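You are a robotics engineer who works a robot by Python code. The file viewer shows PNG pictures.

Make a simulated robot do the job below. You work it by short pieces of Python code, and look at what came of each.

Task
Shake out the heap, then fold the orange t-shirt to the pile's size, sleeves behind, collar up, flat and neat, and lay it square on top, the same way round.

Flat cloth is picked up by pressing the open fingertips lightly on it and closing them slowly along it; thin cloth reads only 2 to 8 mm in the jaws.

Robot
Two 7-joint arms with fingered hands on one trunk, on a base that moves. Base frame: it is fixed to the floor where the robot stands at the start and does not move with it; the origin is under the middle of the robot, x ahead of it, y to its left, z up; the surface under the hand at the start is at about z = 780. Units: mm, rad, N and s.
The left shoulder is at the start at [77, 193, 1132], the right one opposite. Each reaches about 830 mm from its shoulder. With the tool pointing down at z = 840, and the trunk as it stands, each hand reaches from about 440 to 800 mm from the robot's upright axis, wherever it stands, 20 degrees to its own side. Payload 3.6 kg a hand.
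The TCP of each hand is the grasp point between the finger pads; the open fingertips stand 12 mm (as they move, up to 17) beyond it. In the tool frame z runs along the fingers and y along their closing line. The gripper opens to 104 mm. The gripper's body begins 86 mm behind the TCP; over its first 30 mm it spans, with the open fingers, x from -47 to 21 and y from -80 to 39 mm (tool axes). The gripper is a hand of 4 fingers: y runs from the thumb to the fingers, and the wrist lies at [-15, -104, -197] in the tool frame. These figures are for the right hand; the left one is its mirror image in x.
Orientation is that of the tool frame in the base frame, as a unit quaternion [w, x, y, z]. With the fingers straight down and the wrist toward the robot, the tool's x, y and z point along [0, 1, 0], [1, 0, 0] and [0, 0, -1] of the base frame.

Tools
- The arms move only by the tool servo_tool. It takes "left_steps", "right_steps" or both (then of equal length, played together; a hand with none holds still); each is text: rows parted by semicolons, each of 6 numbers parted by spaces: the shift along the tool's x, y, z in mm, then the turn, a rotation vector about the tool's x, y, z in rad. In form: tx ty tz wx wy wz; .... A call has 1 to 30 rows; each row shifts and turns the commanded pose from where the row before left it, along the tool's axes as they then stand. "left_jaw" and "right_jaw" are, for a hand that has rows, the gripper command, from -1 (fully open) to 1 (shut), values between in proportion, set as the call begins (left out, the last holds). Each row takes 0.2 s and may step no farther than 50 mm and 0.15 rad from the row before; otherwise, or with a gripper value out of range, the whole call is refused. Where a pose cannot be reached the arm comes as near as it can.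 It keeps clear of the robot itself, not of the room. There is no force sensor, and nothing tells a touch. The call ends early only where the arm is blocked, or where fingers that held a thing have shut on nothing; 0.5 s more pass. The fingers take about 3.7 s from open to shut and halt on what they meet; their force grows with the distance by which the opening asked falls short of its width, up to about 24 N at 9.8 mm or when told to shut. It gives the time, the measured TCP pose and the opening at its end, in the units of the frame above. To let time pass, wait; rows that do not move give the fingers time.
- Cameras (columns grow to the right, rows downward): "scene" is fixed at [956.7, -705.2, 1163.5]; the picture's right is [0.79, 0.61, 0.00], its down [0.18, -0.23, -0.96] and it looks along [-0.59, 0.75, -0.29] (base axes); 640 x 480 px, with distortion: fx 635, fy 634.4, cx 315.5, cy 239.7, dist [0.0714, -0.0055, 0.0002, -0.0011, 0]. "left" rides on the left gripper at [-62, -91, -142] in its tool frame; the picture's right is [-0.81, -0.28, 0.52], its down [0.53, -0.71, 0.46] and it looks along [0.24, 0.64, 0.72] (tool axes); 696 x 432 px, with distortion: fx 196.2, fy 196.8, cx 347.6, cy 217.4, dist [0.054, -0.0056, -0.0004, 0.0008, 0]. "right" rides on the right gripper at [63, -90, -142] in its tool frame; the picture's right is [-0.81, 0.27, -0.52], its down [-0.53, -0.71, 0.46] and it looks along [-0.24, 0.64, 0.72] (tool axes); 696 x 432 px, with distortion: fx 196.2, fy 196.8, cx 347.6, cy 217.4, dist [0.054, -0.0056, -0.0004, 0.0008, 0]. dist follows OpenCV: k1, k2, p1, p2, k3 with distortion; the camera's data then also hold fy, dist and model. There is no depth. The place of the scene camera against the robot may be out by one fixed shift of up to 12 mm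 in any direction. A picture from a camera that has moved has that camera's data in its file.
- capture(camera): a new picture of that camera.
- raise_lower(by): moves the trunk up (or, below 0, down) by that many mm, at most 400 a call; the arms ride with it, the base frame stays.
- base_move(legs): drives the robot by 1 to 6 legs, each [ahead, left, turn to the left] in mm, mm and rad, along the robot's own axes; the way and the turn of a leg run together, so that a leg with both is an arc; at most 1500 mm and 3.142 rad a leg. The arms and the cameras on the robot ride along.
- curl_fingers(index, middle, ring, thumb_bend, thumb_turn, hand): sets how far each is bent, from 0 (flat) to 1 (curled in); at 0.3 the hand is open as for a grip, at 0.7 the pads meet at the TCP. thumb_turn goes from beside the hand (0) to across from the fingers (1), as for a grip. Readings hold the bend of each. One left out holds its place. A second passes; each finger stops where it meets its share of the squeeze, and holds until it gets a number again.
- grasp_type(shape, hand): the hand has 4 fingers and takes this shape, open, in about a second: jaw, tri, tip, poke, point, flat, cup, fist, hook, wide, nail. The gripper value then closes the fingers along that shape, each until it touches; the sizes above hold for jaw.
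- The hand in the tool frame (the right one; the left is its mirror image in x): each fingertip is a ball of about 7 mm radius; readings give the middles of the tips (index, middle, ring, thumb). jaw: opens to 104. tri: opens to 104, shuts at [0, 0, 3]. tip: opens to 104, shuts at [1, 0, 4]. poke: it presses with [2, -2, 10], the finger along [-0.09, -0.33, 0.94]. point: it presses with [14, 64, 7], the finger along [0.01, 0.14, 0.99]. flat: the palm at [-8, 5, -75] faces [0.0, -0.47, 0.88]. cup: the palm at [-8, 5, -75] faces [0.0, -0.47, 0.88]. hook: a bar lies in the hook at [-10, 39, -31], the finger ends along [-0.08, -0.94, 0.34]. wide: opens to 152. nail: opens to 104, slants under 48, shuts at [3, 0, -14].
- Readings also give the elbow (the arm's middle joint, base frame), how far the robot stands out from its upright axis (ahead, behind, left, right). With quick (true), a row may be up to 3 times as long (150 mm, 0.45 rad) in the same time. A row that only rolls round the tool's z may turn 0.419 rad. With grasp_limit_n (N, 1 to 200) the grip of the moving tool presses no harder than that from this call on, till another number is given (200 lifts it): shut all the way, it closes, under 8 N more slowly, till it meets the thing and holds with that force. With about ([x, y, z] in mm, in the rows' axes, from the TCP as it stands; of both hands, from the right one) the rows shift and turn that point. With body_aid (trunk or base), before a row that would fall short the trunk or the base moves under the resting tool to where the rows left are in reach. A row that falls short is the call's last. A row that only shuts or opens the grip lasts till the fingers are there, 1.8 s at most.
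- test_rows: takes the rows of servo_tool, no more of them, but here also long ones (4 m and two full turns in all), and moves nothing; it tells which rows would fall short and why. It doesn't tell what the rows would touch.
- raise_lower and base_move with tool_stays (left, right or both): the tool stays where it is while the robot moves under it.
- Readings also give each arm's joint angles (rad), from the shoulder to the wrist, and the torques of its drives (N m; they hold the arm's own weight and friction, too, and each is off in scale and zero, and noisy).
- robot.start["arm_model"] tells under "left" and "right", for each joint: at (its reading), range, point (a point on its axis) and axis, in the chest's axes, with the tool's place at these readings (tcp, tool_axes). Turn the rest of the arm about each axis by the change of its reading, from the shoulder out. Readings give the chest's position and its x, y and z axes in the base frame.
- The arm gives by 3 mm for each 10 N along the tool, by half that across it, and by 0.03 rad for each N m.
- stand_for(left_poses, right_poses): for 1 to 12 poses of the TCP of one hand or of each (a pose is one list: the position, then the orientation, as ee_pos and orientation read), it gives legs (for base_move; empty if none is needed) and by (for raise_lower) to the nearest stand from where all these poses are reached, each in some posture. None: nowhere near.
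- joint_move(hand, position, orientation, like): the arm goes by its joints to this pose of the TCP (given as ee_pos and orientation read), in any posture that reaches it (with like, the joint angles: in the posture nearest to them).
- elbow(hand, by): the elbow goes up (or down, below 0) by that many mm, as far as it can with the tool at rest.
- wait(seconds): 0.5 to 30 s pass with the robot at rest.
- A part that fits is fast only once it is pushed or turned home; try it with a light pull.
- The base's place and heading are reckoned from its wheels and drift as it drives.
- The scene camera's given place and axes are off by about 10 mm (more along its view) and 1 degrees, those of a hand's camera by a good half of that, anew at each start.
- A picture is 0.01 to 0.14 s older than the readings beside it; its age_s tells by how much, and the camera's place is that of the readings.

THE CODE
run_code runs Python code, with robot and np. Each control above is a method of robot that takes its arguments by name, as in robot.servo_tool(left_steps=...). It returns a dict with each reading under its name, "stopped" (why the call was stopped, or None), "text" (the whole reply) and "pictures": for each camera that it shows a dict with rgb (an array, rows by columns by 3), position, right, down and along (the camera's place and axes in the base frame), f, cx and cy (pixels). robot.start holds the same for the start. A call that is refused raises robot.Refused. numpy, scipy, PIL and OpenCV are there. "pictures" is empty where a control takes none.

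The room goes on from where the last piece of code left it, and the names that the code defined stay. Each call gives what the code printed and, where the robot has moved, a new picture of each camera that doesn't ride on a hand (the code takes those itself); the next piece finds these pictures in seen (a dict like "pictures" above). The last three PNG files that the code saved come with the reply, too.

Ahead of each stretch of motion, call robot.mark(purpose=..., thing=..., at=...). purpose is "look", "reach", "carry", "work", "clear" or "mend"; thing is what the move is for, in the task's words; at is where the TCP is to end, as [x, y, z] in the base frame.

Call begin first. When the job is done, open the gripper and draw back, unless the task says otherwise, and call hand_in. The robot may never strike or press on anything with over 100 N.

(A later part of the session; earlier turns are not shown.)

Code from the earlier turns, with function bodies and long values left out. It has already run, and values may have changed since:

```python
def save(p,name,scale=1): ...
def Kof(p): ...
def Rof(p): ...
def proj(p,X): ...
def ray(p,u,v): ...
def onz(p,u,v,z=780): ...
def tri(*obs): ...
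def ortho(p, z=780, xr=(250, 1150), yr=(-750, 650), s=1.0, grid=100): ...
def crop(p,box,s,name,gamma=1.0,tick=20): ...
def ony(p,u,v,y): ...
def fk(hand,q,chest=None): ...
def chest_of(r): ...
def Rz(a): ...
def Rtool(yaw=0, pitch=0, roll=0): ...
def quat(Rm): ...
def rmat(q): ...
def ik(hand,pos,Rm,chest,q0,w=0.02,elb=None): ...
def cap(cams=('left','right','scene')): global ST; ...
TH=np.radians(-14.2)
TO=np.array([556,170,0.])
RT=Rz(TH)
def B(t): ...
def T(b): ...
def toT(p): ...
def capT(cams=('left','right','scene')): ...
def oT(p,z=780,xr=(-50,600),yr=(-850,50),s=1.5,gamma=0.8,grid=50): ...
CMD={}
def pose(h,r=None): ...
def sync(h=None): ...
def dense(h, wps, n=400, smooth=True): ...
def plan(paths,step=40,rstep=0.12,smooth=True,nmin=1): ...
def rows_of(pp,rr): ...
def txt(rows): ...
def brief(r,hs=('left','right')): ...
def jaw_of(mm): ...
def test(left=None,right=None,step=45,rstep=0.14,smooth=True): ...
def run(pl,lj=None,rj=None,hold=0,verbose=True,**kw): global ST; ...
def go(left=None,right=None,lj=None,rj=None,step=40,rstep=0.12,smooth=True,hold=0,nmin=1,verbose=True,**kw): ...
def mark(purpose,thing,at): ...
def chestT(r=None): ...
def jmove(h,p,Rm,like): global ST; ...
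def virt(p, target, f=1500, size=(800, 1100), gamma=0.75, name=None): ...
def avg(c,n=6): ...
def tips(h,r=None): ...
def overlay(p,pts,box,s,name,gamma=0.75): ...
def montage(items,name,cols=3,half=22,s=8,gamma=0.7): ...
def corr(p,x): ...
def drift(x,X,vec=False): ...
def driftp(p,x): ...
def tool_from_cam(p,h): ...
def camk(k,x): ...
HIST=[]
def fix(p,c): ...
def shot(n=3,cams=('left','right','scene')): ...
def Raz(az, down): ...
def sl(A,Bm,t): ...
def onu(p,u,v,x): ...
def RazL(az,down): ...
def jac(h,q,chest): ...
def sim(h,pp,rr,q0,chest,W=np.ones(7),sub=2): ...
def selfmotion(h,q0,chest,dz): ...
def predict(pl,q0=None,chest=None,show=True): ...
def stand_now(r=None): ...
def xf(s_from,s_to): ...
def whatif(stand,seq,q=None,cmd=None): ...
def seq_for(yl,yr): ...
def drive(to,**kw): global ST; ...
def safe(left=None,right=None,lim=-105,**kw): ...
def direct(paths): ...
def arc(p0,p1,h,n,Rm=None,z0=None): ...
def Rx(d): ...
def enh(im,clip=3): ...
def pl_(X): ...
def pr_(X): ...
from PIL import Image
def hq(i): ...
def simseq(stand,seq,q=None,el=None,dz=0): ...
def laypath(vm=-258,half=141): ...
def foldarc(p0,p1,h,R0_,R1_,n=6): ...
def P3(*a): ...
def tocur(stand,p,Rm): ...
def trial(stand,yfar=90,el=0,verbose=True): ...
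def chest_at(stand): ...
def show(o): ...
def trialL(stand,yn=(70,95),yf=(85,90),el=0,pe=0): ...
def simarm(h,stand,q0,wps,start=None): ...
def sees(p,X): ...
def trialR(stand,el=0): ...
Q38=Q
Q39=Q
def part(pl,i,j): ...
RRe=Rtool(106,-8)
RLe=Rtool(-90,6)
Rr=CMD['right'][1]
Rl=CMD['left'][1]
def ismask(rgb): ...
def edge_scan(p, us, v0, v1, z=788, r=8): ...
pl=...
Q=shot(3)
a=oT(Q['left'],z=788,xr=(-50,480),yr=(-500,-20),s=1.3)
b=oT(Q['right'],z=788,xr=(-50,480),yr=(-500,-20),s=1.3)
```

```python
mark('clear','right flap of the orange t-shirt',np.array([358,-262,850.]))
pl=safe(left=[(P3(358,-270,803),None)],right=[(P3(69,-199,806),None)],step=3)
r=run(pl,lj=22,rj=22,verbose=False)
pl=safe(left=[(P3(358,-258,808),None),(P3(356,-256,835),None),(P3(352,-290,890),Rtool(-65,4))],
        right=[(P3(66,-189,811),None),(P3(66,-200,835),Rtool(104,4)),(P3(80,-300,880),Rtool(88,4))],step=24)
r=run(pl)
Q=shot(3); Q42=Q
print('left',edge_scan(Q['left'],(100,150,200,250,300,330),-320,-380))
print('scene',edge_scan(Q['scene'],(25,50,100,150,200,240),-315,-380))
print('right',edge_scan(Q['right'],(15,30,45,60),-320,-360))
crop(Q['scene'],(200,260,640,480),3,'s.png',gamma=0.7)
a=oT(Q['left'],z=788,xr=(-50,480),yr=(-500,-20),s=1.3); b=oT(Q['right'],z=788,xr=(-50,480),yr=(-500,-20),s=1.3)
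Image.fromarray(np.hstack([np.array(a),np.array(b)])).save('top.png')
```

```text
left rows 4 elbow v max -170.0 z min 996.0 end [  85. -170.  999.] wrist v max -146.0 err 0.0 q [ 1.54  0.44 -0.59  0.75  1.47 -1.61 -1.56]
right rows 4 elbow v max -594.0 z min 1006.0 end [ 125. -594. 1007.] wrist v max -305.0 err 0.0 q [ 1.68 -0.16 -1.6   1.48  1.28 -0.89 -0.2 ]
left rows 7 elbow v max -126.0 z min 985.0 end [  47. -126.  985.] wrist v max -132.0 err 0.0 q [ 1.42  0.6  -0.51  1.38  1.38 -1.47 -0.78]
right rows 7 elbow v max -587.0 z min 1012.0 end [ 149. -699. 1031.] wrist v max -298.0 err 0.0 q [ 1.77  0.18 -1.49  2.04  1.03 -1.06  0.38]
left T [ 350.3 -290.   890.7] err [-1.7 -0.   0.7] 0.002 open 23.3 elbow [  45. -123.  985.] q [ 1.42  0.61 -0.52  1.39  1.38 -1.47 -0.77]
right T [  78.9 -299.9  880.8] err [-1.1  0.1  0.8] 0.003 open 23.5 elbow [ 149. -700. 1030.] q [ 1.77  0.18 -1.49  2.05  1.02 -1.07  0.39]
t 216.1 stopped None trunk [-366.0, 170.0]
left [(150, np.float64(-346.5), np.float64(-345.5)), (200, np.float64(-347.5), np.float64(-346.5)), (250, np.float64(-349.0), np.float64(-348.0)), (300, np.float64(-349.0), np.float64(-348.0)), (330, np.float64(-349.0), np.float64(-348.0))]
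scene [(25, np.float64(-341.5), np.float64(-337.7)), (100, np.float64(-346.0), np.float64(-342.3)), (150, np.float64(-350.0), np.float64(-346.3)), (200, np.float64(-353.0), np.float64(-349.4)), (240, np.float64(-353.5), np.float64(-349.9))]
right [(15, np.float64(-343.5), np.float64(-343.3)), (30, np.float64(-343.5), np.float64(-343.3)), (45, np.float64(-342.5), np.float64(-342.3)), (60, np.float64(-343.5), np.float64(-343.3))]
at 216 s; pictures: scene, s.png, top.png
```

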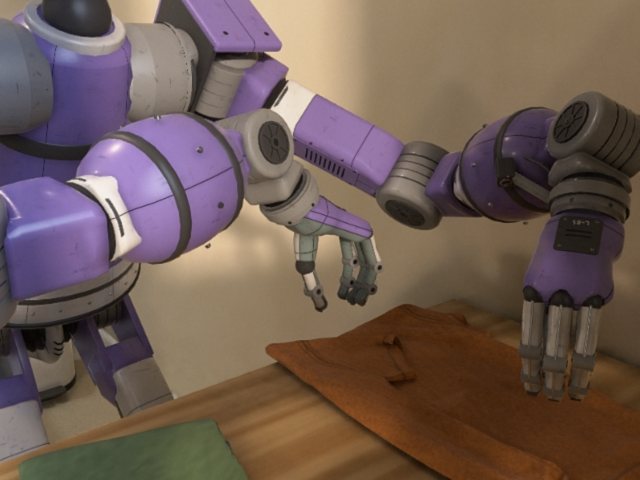

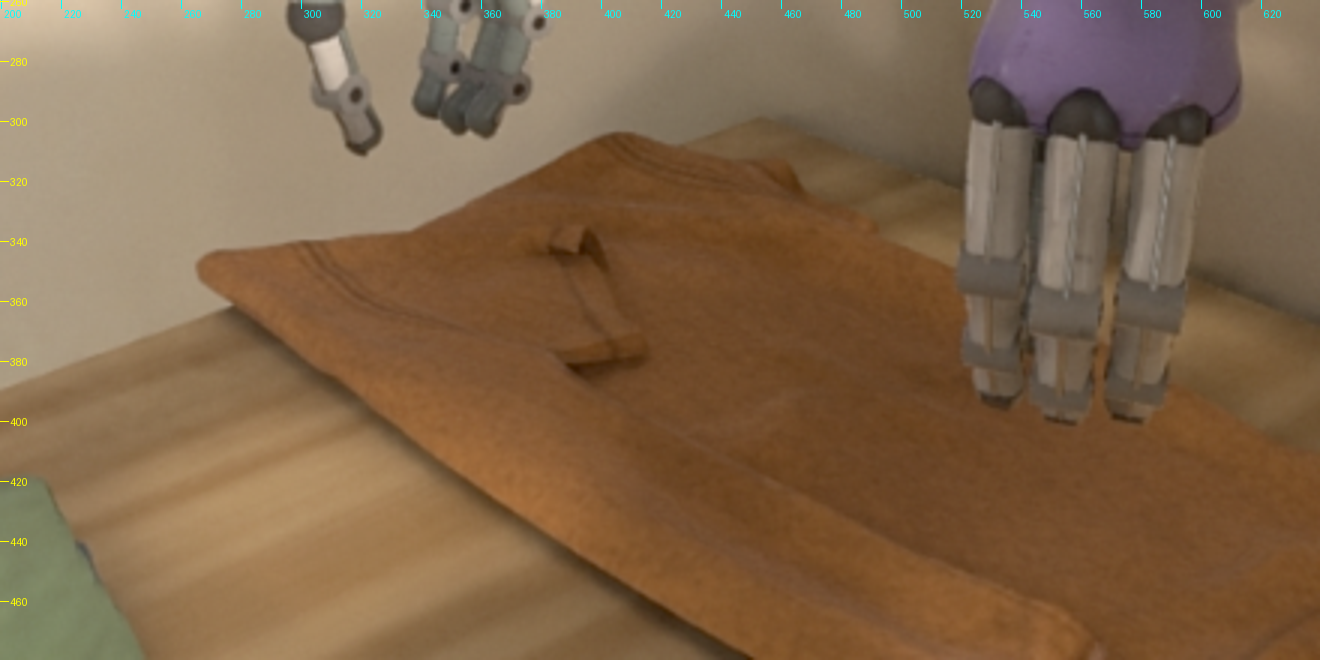

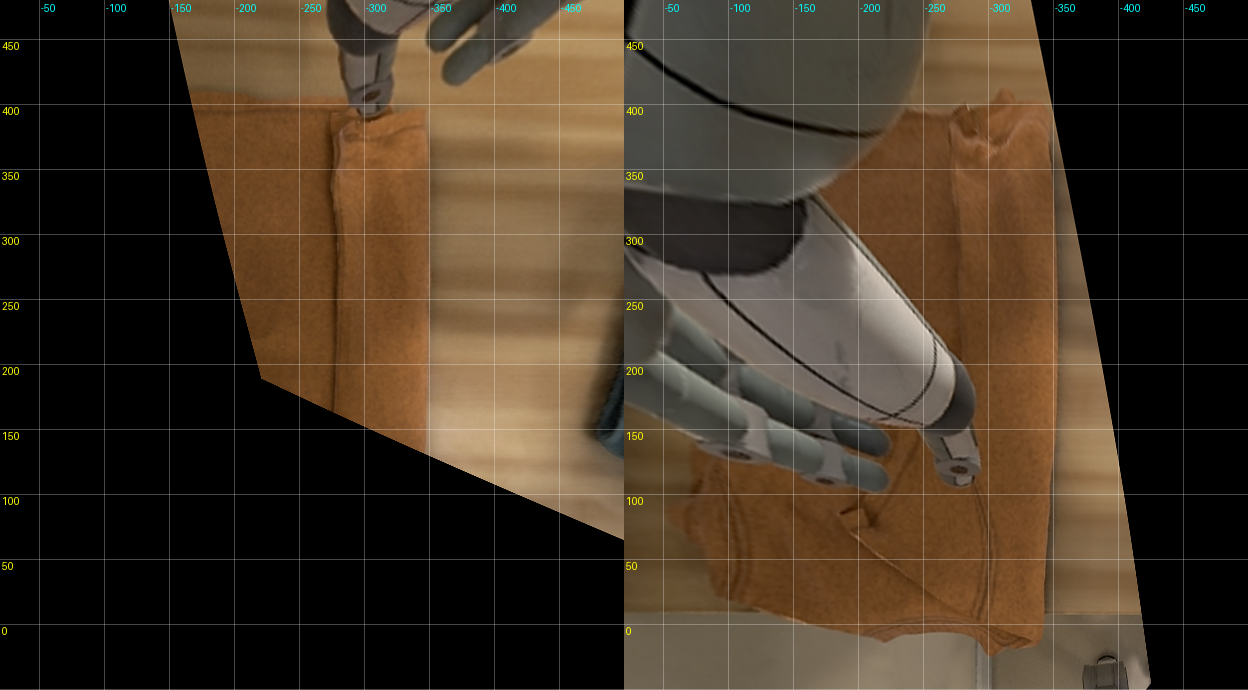

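```python
SL=np.array([-228,-585,1.13])
preL=tocur(SL,P3(75,-135,905),Rtool(75,0)); preR=tocur(SL,P3(365,-185,905),Rtool(82,0))
print(preL[0].round(),preR[0].round())
pl=safe(left=[(P3(355,-390,915),Rtool(-30,2)),preL],right=[(P3(230,-600,925),Rtool(55,2)),preR],step=45,rstep=0.13)
print(np.linalg.norm(pl['left'][0]-pl['right'][0],axis=1).round())
r=predict(pl,show=False)
o,q=simseq(SL,[('Lgrip',{'left':[(P3(74,-78,792),Rtool(78,0))],'right':[(P3(375,-108,792),Rtool(82,0))]}),
   ('Lfold',{'left':foldarc((74,-78,792),(70,-295,810),105,Rtool(78,0),Rtool(92,-12,-10)),'right':foldarc((375,-108,792),(375,-230,800),48,Rtool(82,0),Rtool(90,8))})],{h:r[h]['q'] for h in r})
show(o)
```

```text
[ 306. -550.  905.] [ 399. -829.  905.]
left rows 14 elbow v max -124.0 z min 959.0 end [  95. -329.  962.] wrist v max -189.0 err 0.0 q [ 1.47 -0.06 -0.95  1.65  0.15 -1.96  1.12]
right rows 14 elbow v max -742.0 z min 1037.0 end [  24. -946. 1095.] wrist v max -459.0 err 0.0 q [ 1.82  1.12 -1.25  1.42  1.45 -0.96 -0.03]
[272. 260. 251. 244. 240. 238. 239. 242. 247. 251. 255. 261. 269. 280.
 294.]
    Lgrip left {'err': 0.0, 'ev': -217, 'wv': -177, 'ez': 934, 'wr': 451, 'er': 360, 'q': [1.37, 0.0, -0.99, 1.38, 0.09, -1.61, 1.16]}
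    Lgrip right {'err': 0.0, 'ev': -470, 'wv': -213, 'ez': 1044, 'wr': 673, 'er': 494, 'q': [1.71, 0.75, -1.27, 0.87, 1.51, -0.78, -0.29]}
    Lfold left {'err': 0.0, 'ev': -167, 'wv': -186, 'ez': 940, 'wr': 338, 'er': 361, 'q': [1.59, -0.03, -1.52, 1.83, 0.63, -1.91, 2.23]}
    Lfold right {'err': 0.0, 'ev': -484, 'wv': -223, 'ez': 1050, 'wr': 657, 'er': 499, 'q': [1.46, 1.22, -1.2, 1.4, 1.78, -0.57, -0.52]}
at 216 s; pictures: scene
```

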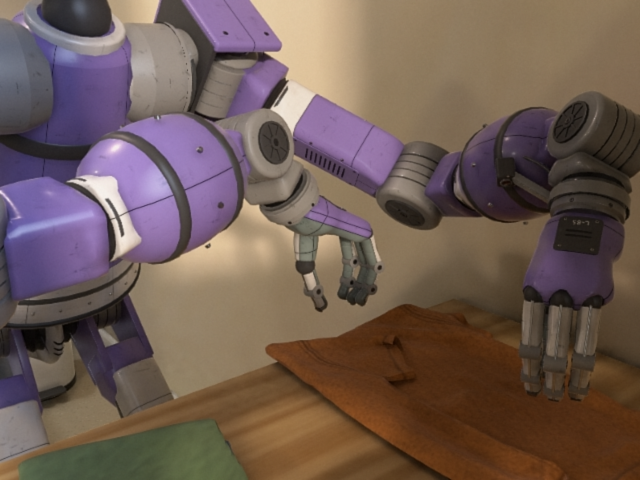

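```python
mark('reach','left cuff and left hem corner of the orange t-shirt',np.array([75,-135,905.]))
r=run(pl)
Qpile=shot(3)
drive(SL)
Q=shot(3); Q43=Q
Image.fromarray(np.vstack([Q['left']['rgb'],Q['right']['rgb']]).astype(np.uint8)).resize((1044,1296)).save('lr.png')
a=oT(Q['left'],z=788,xr=(-50,480),yr=(-420,20),s=1.5); b=oT(Q['right'],z=788,xr=(-50,480),yr=(-420,20),s=1.5)
Image.fromarray(np.hstack([np.array(a),np.array(b)])).save('top.png')
a=oT(Qpile['left'],z=808,xr=(30,380),yr=(-760,-440),s=2); b=oT(Qpile['right'],z=808,xr=(30,380),yr=(-760,-440),s=2)
Image.fromarray(np.hstack([np.array(a),np.array(b)])).save('top2.png')
```

```text
left T [ 303.9 -549.3  906.5] err [-1.6  0.7  1.5] 0.005 open 23.3 elbow [ 117. -302.  998.] q [ 1.62  0.04 -1.12  1.67  0.38 -1.91  1.32]
right T [ 398.2 -828.9  906.6] err [-0.7  0.2  1.6] 0.007 open 23.5 elbow [  24. -946. 1096.] q [ 1.82  1.12 -1.25  1.42  1.46 -0.96 -0.03]
t 219.4 stopped None trunk [-366.0, 170.0]
stand [-225.818 -588.166    1.159] None
left T [  59.4 -129.8  906.5] err [0. 0. 0.] 0.0 open 23.3 elbow [-247. -187.  997.] q [ 1.62  0.04 -1.12  1.67  0.38 -1.91  1.32]
right T [ 351.8 -170.3  906.3] err [0. 0. 0.] 0.0 open 23.5 elbow [ 290. -558. 1096.] q [ 1.82  1.12 -1.25  1.42  1.46 -0.96 -0.03]
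t 222.6 stopped None trunk [-366.0, 170.0]
at 223 s; pictures: scene, lr.png, top.png, top2.png
```

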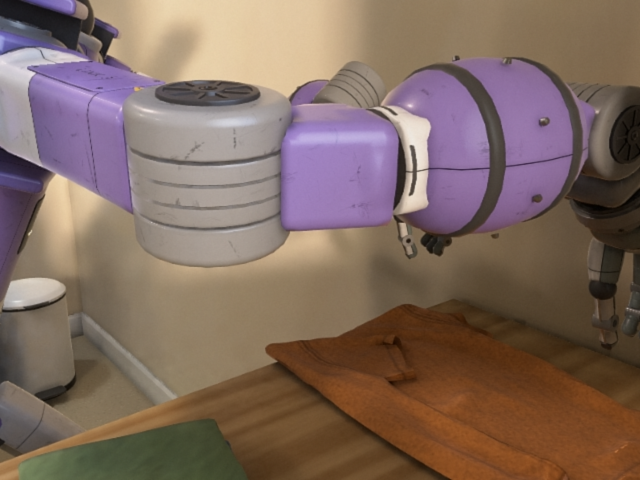

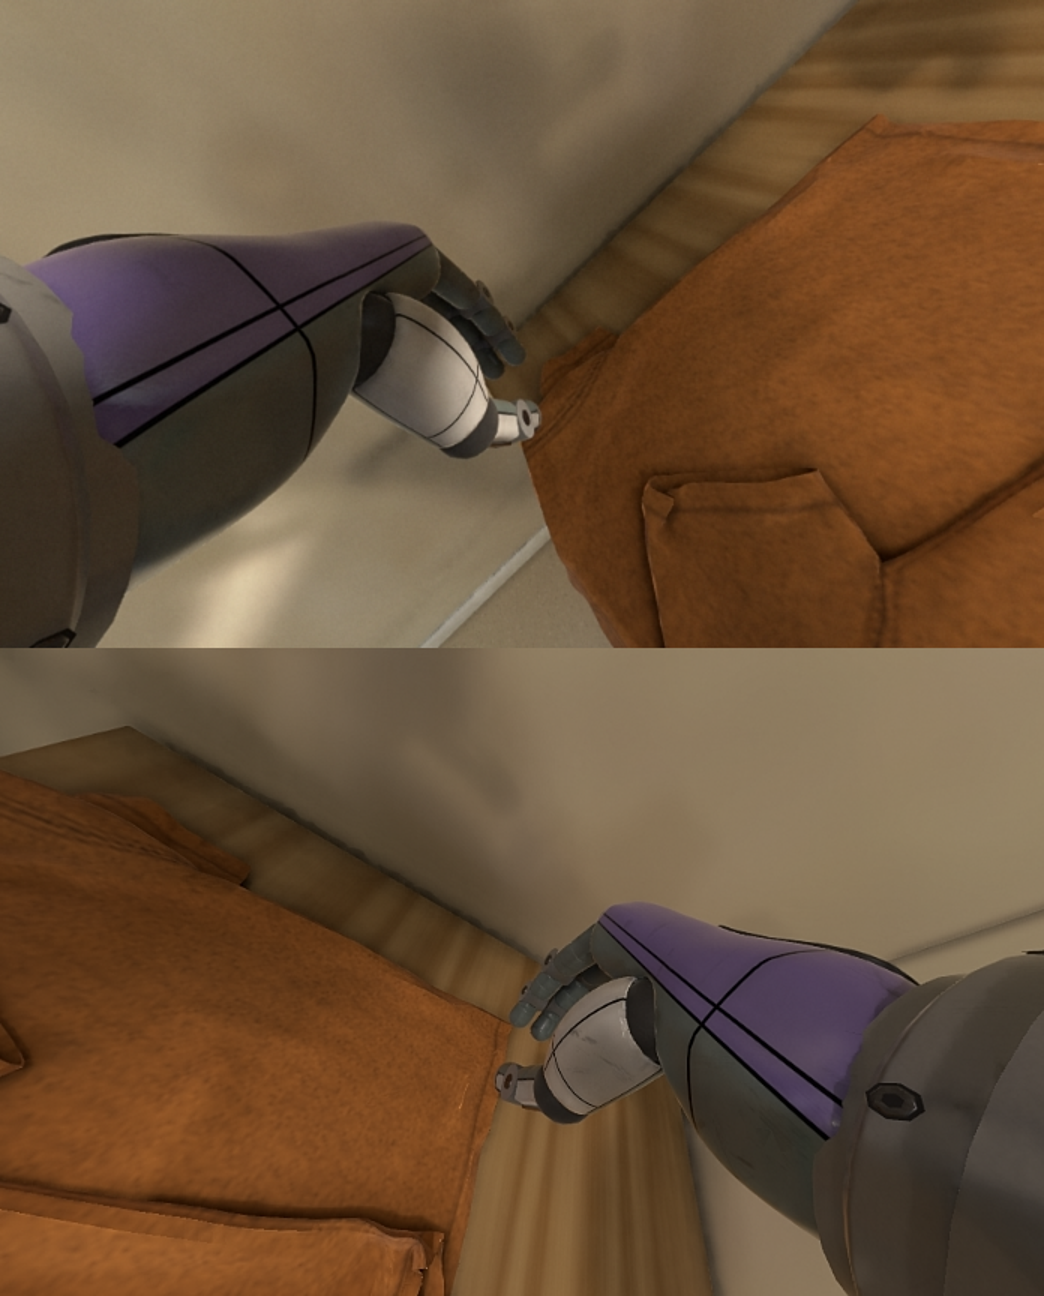

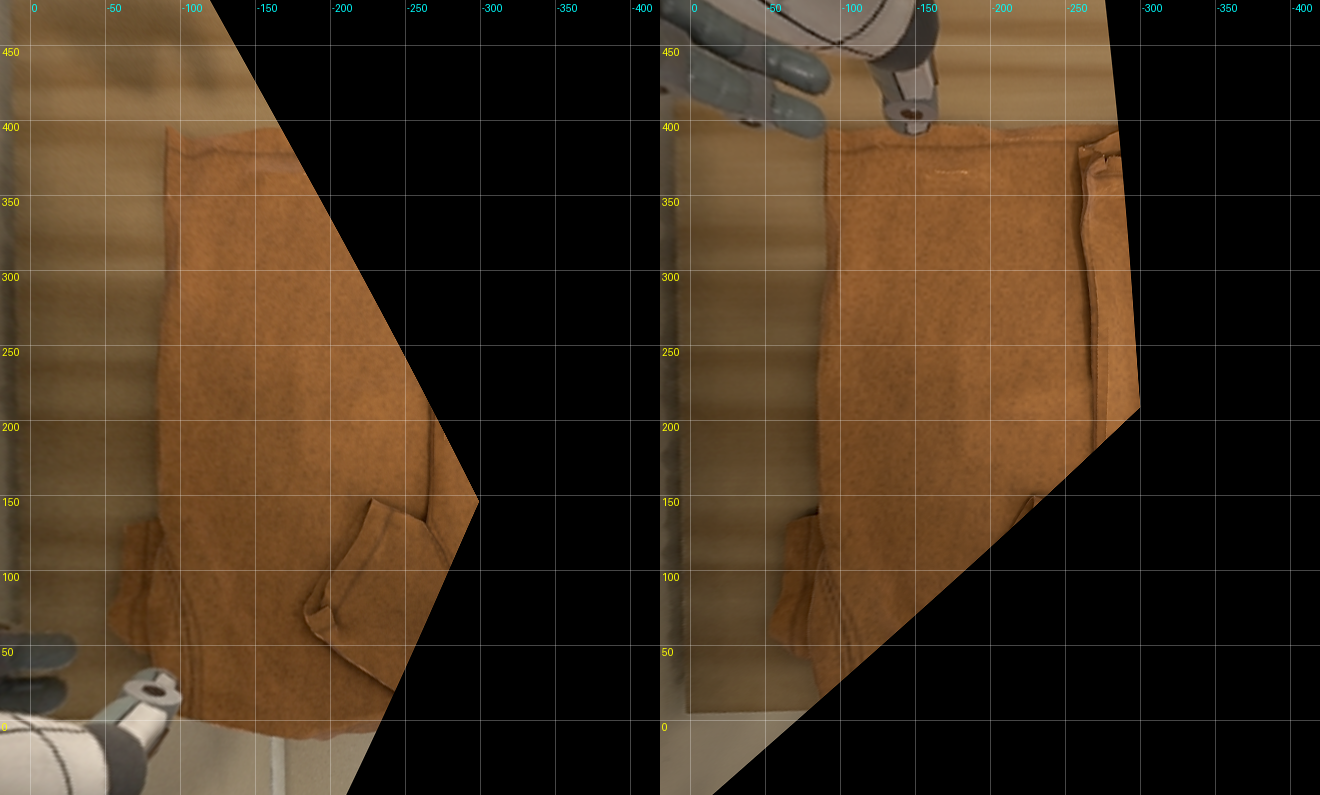

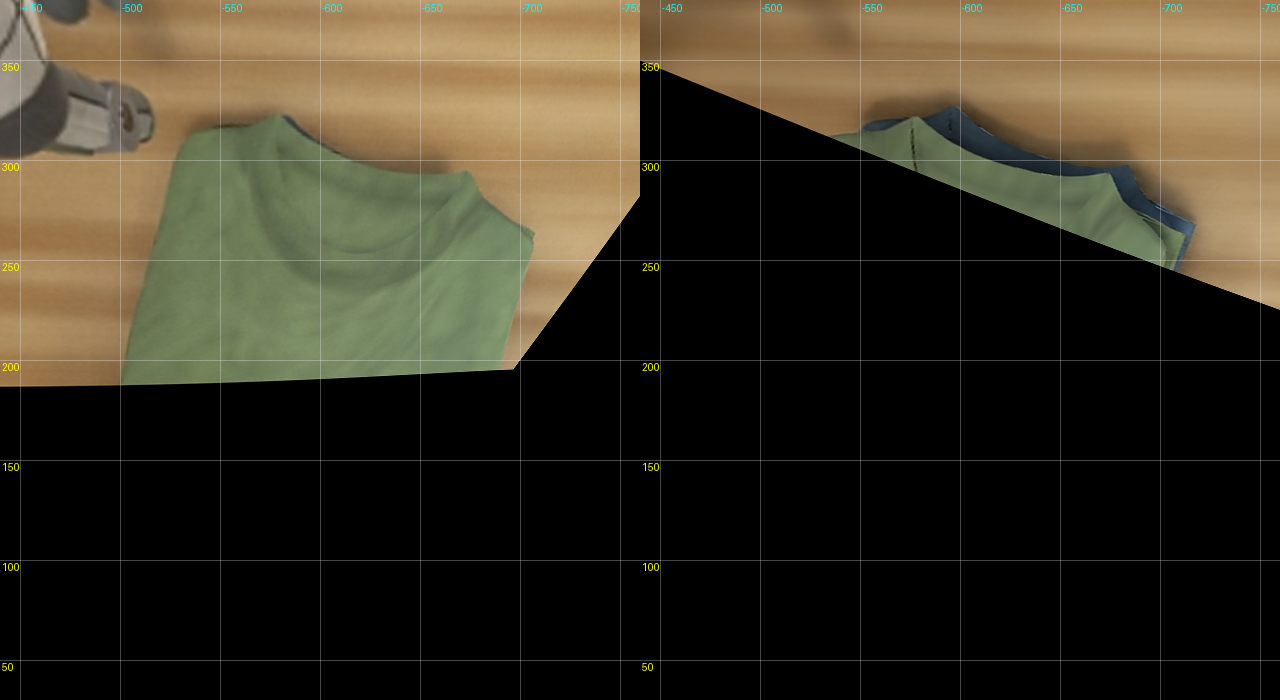

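```python
L=Q['left'];R_=Q['right'];S=Q['scene']; k=1/1.5
def Rp_(x,y): return (x*k,(y-648)*k)
print('new cuff low',tri((L,816*k,469*k),(R_,*Rp_(23,1065))))
print('new hem L',tri((L,880*k,114*k),(R_,*Rp_(518,1022))))
print('new L cuff low',tri((L,604*k,327*k),(R_,*Rp_(250,872))))
print('new table corner',onz(R_,*Rp_(131,726),780).round(1))
print('old table corner',onz(Q38['right'],235*k,(730-648)*k,780).round(1), onz(Q39['right'],405*k,(730-648)*k,780).round(1), onz(S,454,299,780).round(1))
ims=[oT(p,z=780,xr=(-30,200),yr=(-150,30),s=2,grid=10,gamma=0.6) for p in (Q38['left'],Q39['right'],L,R_)]
Image.fromarray(np.hstack([np.array(i) for i in ims])).save('top.png')
ims=[oT(p,z=792,xr=(30,200),yr=(-330,-160),s=2.6,grid=10,gamma=0.6) for p in (Q42['right'],S,L)]
Image.fromarray(np.hstack([np.array(i) for i in ims])).save('top2.png')
ims=[oT(p,z=788,xr=(300,430),yr=(-360,-150),s=3,grid=10,gamma=0.6) for p in (Q42['left'],R_)]
Image.fromarray(np.hstack([np.array(i) for i in ims])).save('top3.png')
```

```text
new cuff low (array([ 148.3, -228. ,  785.2]), [0.4, 0.4])
new hem L (array([399.9, -87.8, 786.8]), [3.8, 3.8])
new L cuff low (array([132.9, -67.2, 785.1]), [0.5, 0.5])
new table corner [ -2.5  11.4 780. ]
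old table corner [  8.2   1.4 780. ] [ 10.6  -2.4 780. ] [ 10.8   7.6 780. ]
at 223 s; pictures: top.png, top2.png, top3.png
```

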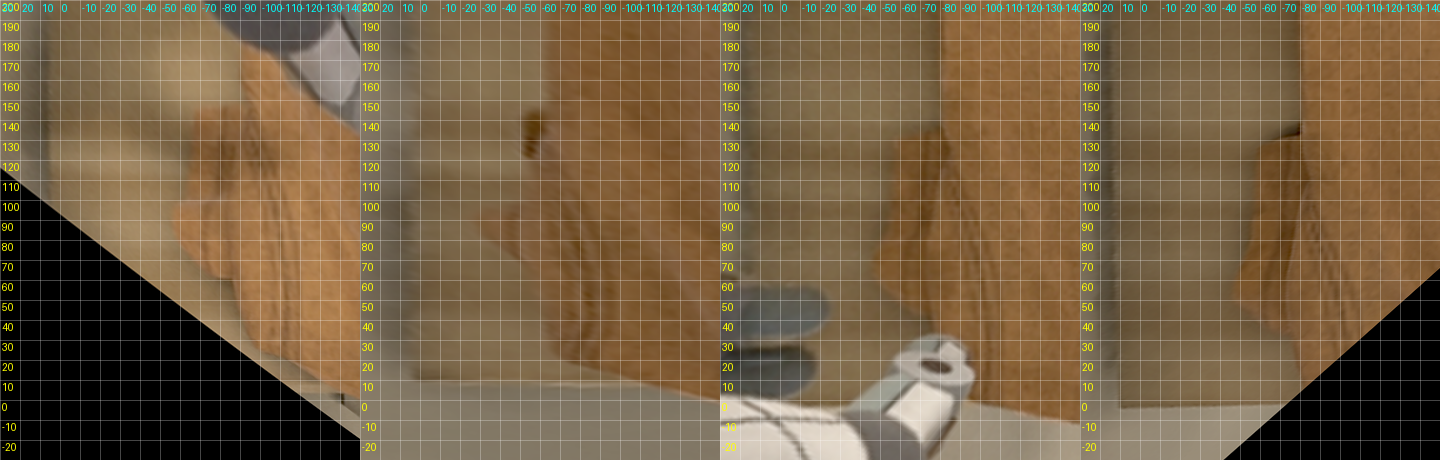

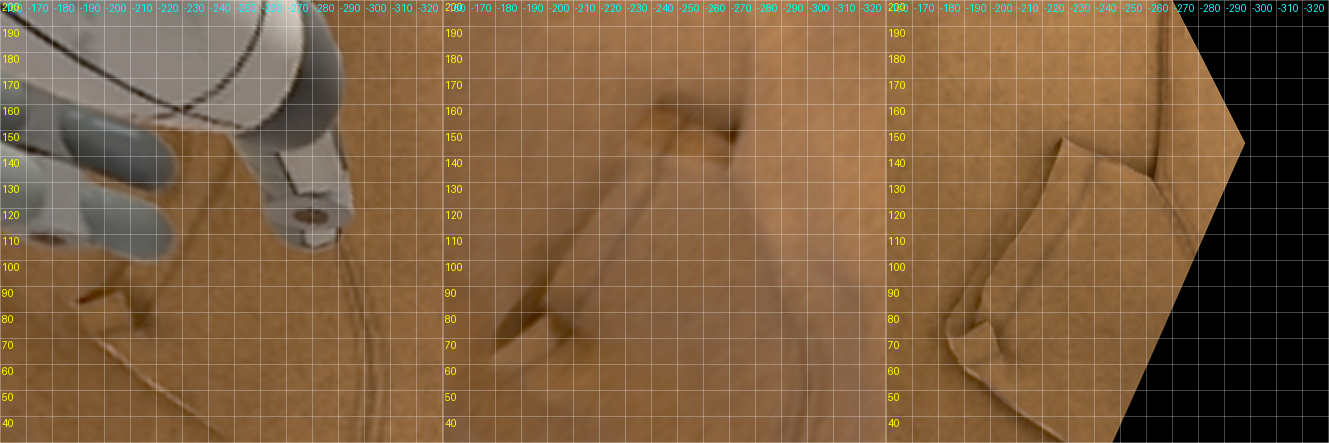

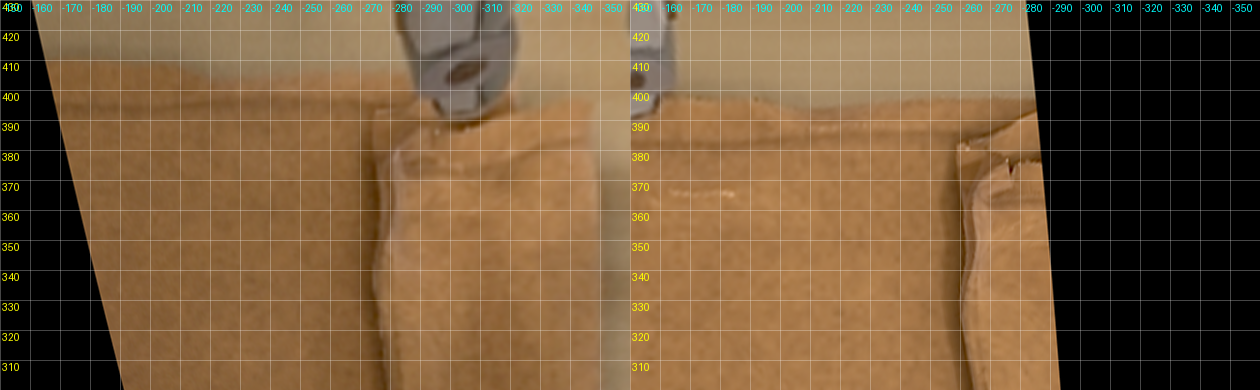

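```python
old=np.array([[9,4],[393,-274],[141,-271],[141,-72],[157,-238],[408,-96]],float)
new=np.array([[-2.5,11.5],[382,-260],[132,-263],[133,-64],[148,-228],[396,-85]],float)
def fit2(a,b):
    ca,cb=a.mean(0),b.mean(0); H=(a-ca).T@(b-cb); th=np.arctan2(H[0,1]-H[1,0],H[0,0]+H[1,1]); Rr=Rz(th)[:2,:2]
    return th,cb-Rr@ca,(b-(a@Rr.T+cb-Rr@ca))
th,t,res=fit2(old,new); print(th,t,res.round(1))
print(TO,TH,RT)
```

```text
0.010182127821705285 [-11.67959392   7.62227534] [[ 0.2 -0.2]
 [-2.1  2.4]
 [-0.1 -1.1]
 [ 3.  -1.1]
 [ 0.3  0.8]
 [-1.3 -0.8]]
[556. 170.   0.] -0.24783675378319478 [[ 0.96944535  0.24530739  0.        ]
 [-0.24530739  0.96944535 -0.        ]
 [-0.          0.          1.        ]]
at 223 s; pictures: none, as the robot has not moved
```

```python
SCENE_RAW={k:np.array(HIST[-1][0]['scene'][k]) for k in ('position','right','down','along')}
_avg=avg
def avg(c,n=6):
    p=_avg(c,n)
    if c=='scene': p.update(SCENE_RAW)
    return p
def reframe(th,t):
    global TO,RT,TH
    TO=TO+RT@np.array([t[0],t[1],0.]); RT=RT@Rz(th); TH=TH+th; sync()
reframe(th,t)
print(stand_now(),pose('left')[0],pose('right')[0])
Q=shot(4); Q43=Q; L=Q['left'];R_=Q['right'];S=Q['scene']
a=oT(L,z=790,xr=(10,170),yr=(-150,-20),s=5,grid=10,gamma=0.5); b=oT(R_,z=790,xr=(10,170),yr=(-150,-20),s=5,grid=10,gamma=0.5)
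Image.fromarray(np.hstack([enh(np.array(a),2),enh(np.array(b),2)])).save('top.png')
a=oT(L,z=785,xr=(320,430),yr=(-170,-60),s=5,grid=10,gamma=0.5); b=oT(R_,z=785,xr=(320,430),yr=(-170,-60),s=5,grid=10,gamma=0.5)
Image.fromarray(np.hstack([np.array(a),np.array(b)])).save('top2.png')
```

```text
[-220.19390318 -593.5771498     1.14865463] [  69.63252878 -138.14415875  906.5       ] [ 361.6744445  -181.61230182  906.3       ]
at 223 s; pictures: top.png, top2.png
```

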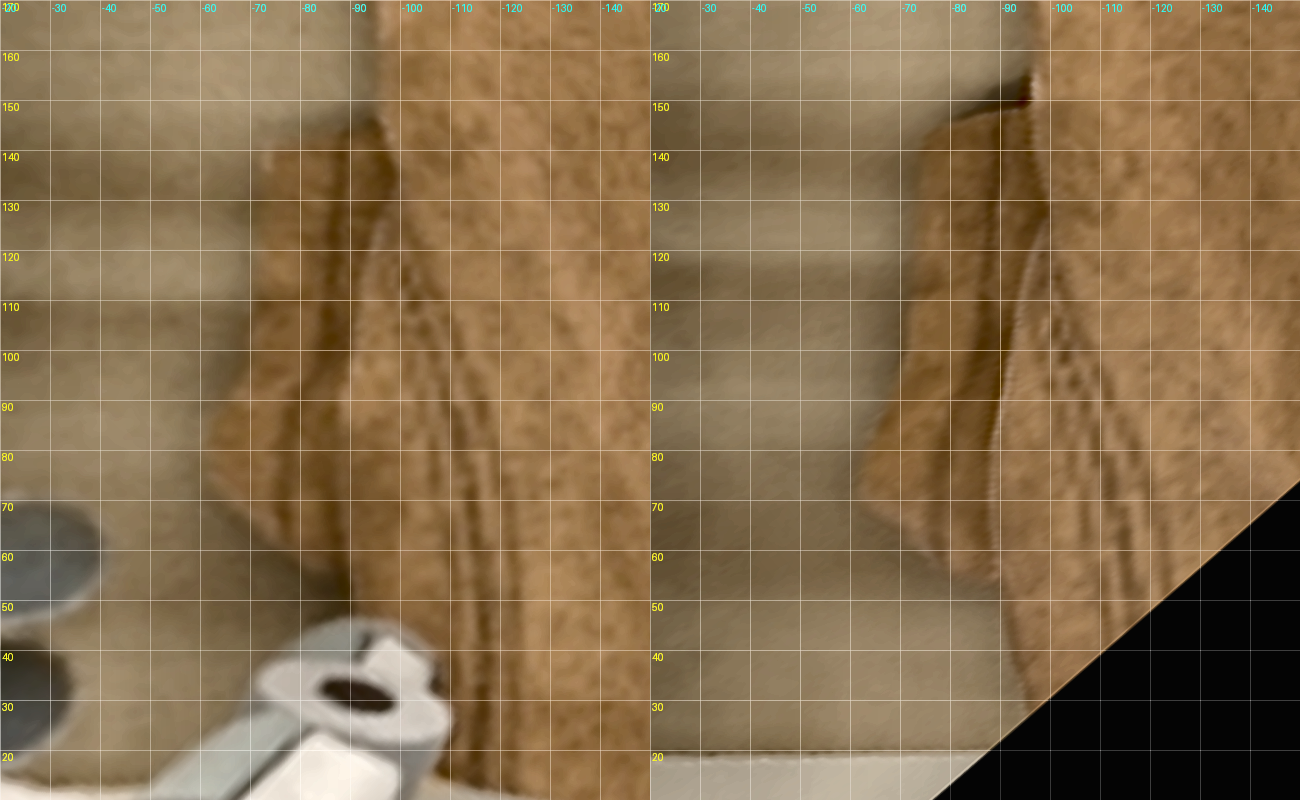

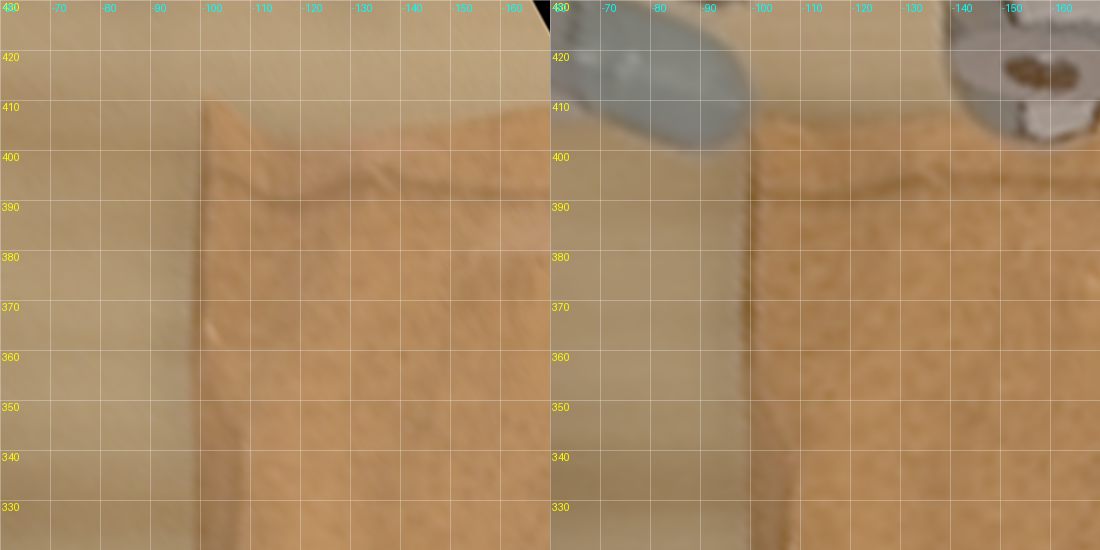

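```python
mark('reach','left cuff and left hem corner of the orange t-shirt',np.array([78,-74,792.]))
RLg=Rtool(80,1); RRg=Rtool(85,1)
pl=safe(left=[(P3(76,-85,865),RLg),(P3(77,-73,826),RLg)],right=[(P3(378,-125,860),RRg),(P3(382,-110,815),RRg)],step=30)
r=run(pl,lj=20,rj=24)
Q=shot(4); Q44=Q; L=Q['left'];R_=Q['right'];S=Q['scene']
crop(L,(300,200,440,320),8,'cl.png',gamma=0.5)
Vb=virt(R_,P3(85,-90,795),f=2200,size=(900,600),gamma=0.5,name='vr.png')
crop(R_,(260,190,420,330),5,'cr.png',gamma=0.6)
print(tips('left').round(1)); print(tips('right').round(1))
```

```text
left rows 5 elbow v max -192.0 z min 980.0 end [-242. -200.  980.] wrist v max -177.0 err 0.0 q [ 1.56  0.05 -1.17  1.37  0.3  -1.62  1.31]
right rows 5 elbow v max -476.0 z min 1053.0 end [ 262. -476. 1053.] wrist v max -219.0 err 0.0 q [ 1.73  0.78 -1.24  0.88  1.55 -0.81 -0.37]
left T [ 76.6 -72.6 826.4] err [-0.4  0.4  0.4] 0.004 open 19.4 elbow [-243. -196.  986.] q [ 1.58  0.06 -1.21  1.38  0.33 -1.62  1.34]
right T [ 381.8 -110.1  814.7] err [-0.2 -0.1 -0.3] 0.007 open 25.0 elbow [ 262. -475. 1051.] q [ 1.72  0.78 -1.21  0.88  1.52 -0.83 -0.36]
t 224.0 stopped None trunk [-366.0, 170.0]
[[ 84.9 -56.4 823.3]
 [ 68.3 -54.  822.5]
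 [ 53.  -49.9 827.1]
 [ 74.1 -89.9 823. ]]
[[ 377.6  -89.7  811.3]
 [ 394.4  -92.8  810.7]
 [ 410.3  -93.1  815. ]
 [ 379.5 -129.9  811.3]]
at 224 s; pictures: scene, cl.png, vr.png, cr.png
```

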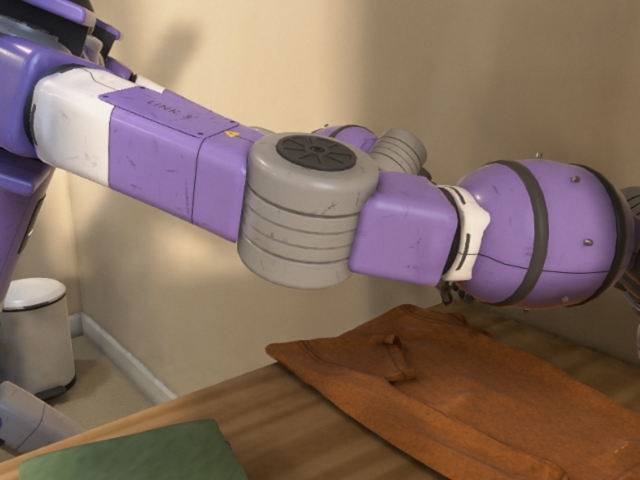

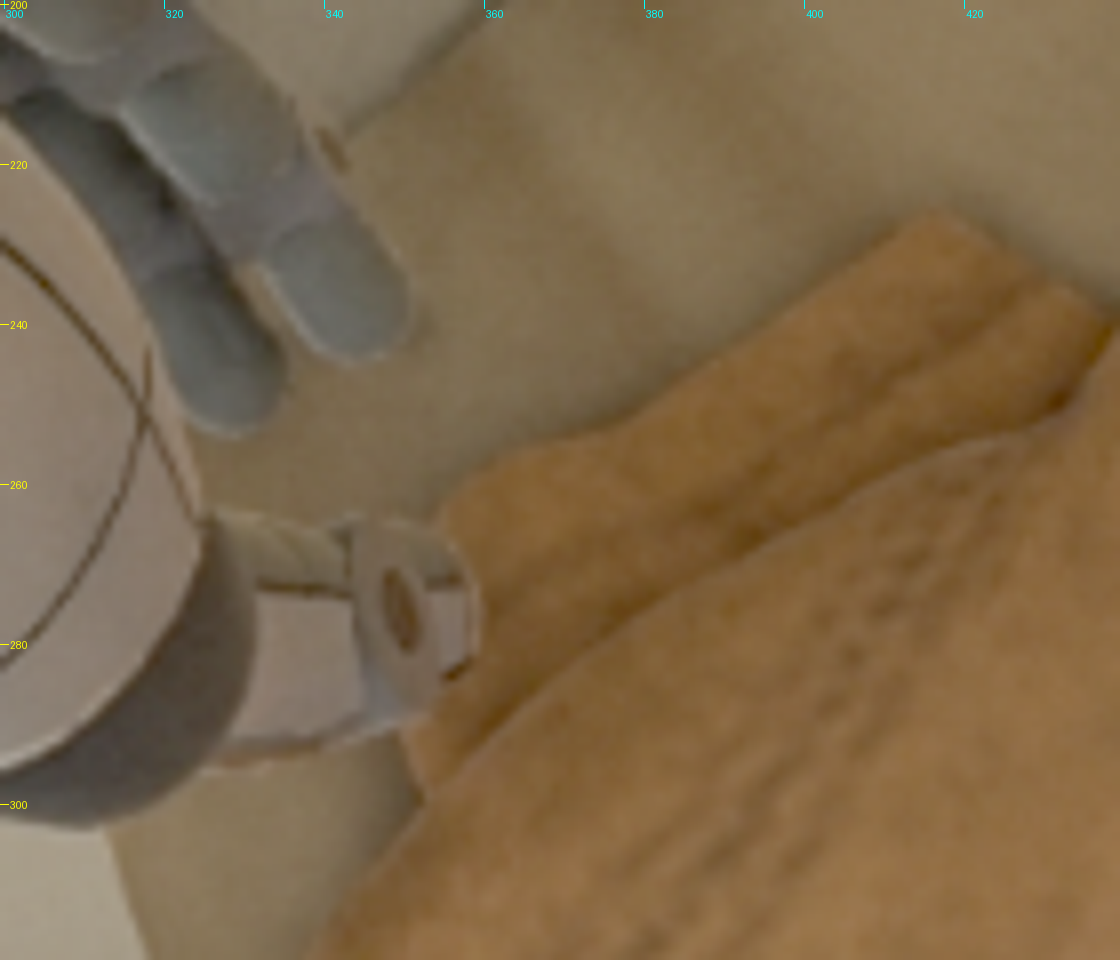

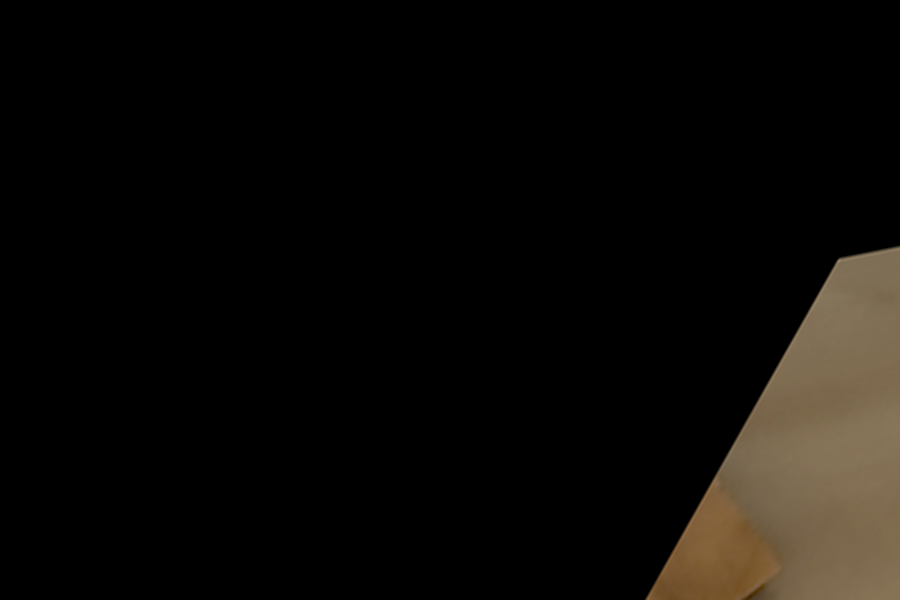

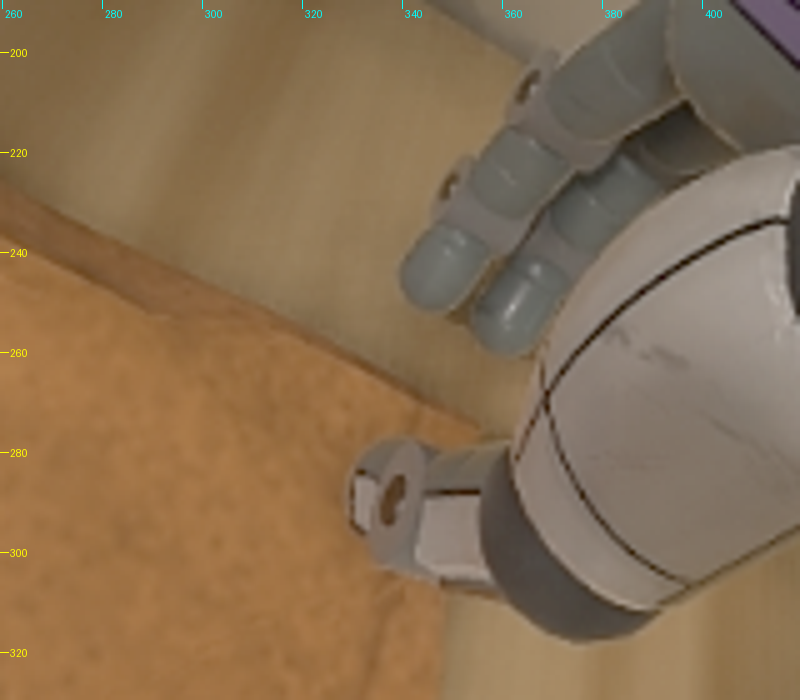

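```python
views=[Q38['left'],Q43['left'],Q43['right'],Q44['left']]
print([v['position'].round() for v in views])
rows=[]
for z in (788,796,804):
    rows.append(np.hstack([enh(np.array(oT(p,z=z,xr=(40,150),yr=(-125,-45),s=4,grid=10,gamma=0.5)),2) for p in views]))
Image.fromarray(np.vstack(rows)).save('top.png')
```

```text
[array([ -44., -199., 1029.]), array([ 104., -234., 1034.]), array([ 289., -258., 1045.]), array([ 118., -167.,  952.])]
at 224 s; pictures: top.png
```

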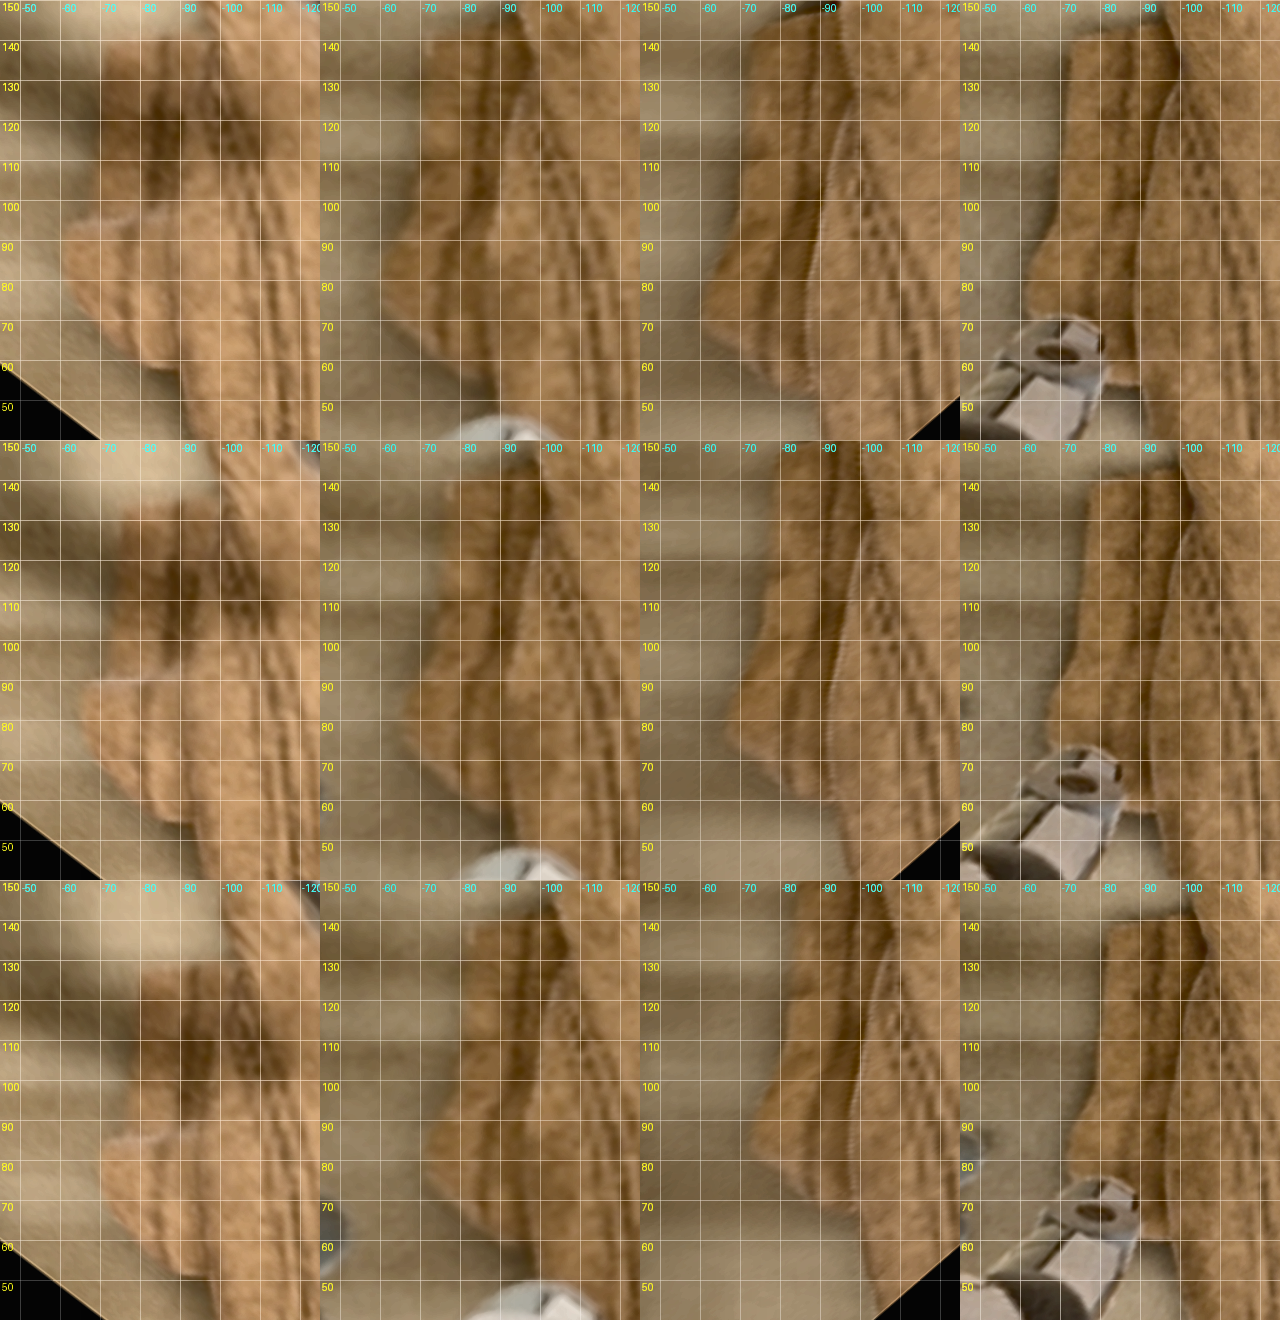

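```python
r=go(left=[(P3(81,-69,812),None),(P3(81.5,-70.5,790.5),None)],right=[(P3(382.5,-110.5,803),None),(P3(382.5,-110.5,790.5),None)],step=12)
Q=shot(4); L=Q['left'];R_=Q['right']
crop(L,(300,200,440,320),7,'cl.png',gamma=0.5)
crop(R_,(280,210,400,320),6,'cr.png',gamma=0.6)
print(tips('left').round(1))
```

```text
left T [ 81.3 -70.3 792.8] err [-0.2  0.2  2.3] 0.003 open 19.7 elbow [-239. -203.  978.] q [ 1.56  0.04 -1.25  1.29  0.31 -1.52  1.36]
right T [ 382.2 -110.1  793.7] err [-0.3  0.4  3.2] 0.007 open 25.4 elbow [ 255. -470. 1041.] q [ 1.68  0.74 -1.2   0.82  1.54 -0.79 -0.41]
t 225.2 stopped None trunk [-366.0, 170.0]
[[ 89.6 -54.1 789.8]
 [ 73.  -51.7 788.8]
 [ 57.7 -47.6 793.5]
 [ 78.2 -87.3 789.6]]
at 225 s; pictures: scene, cl.png, cr.png
```

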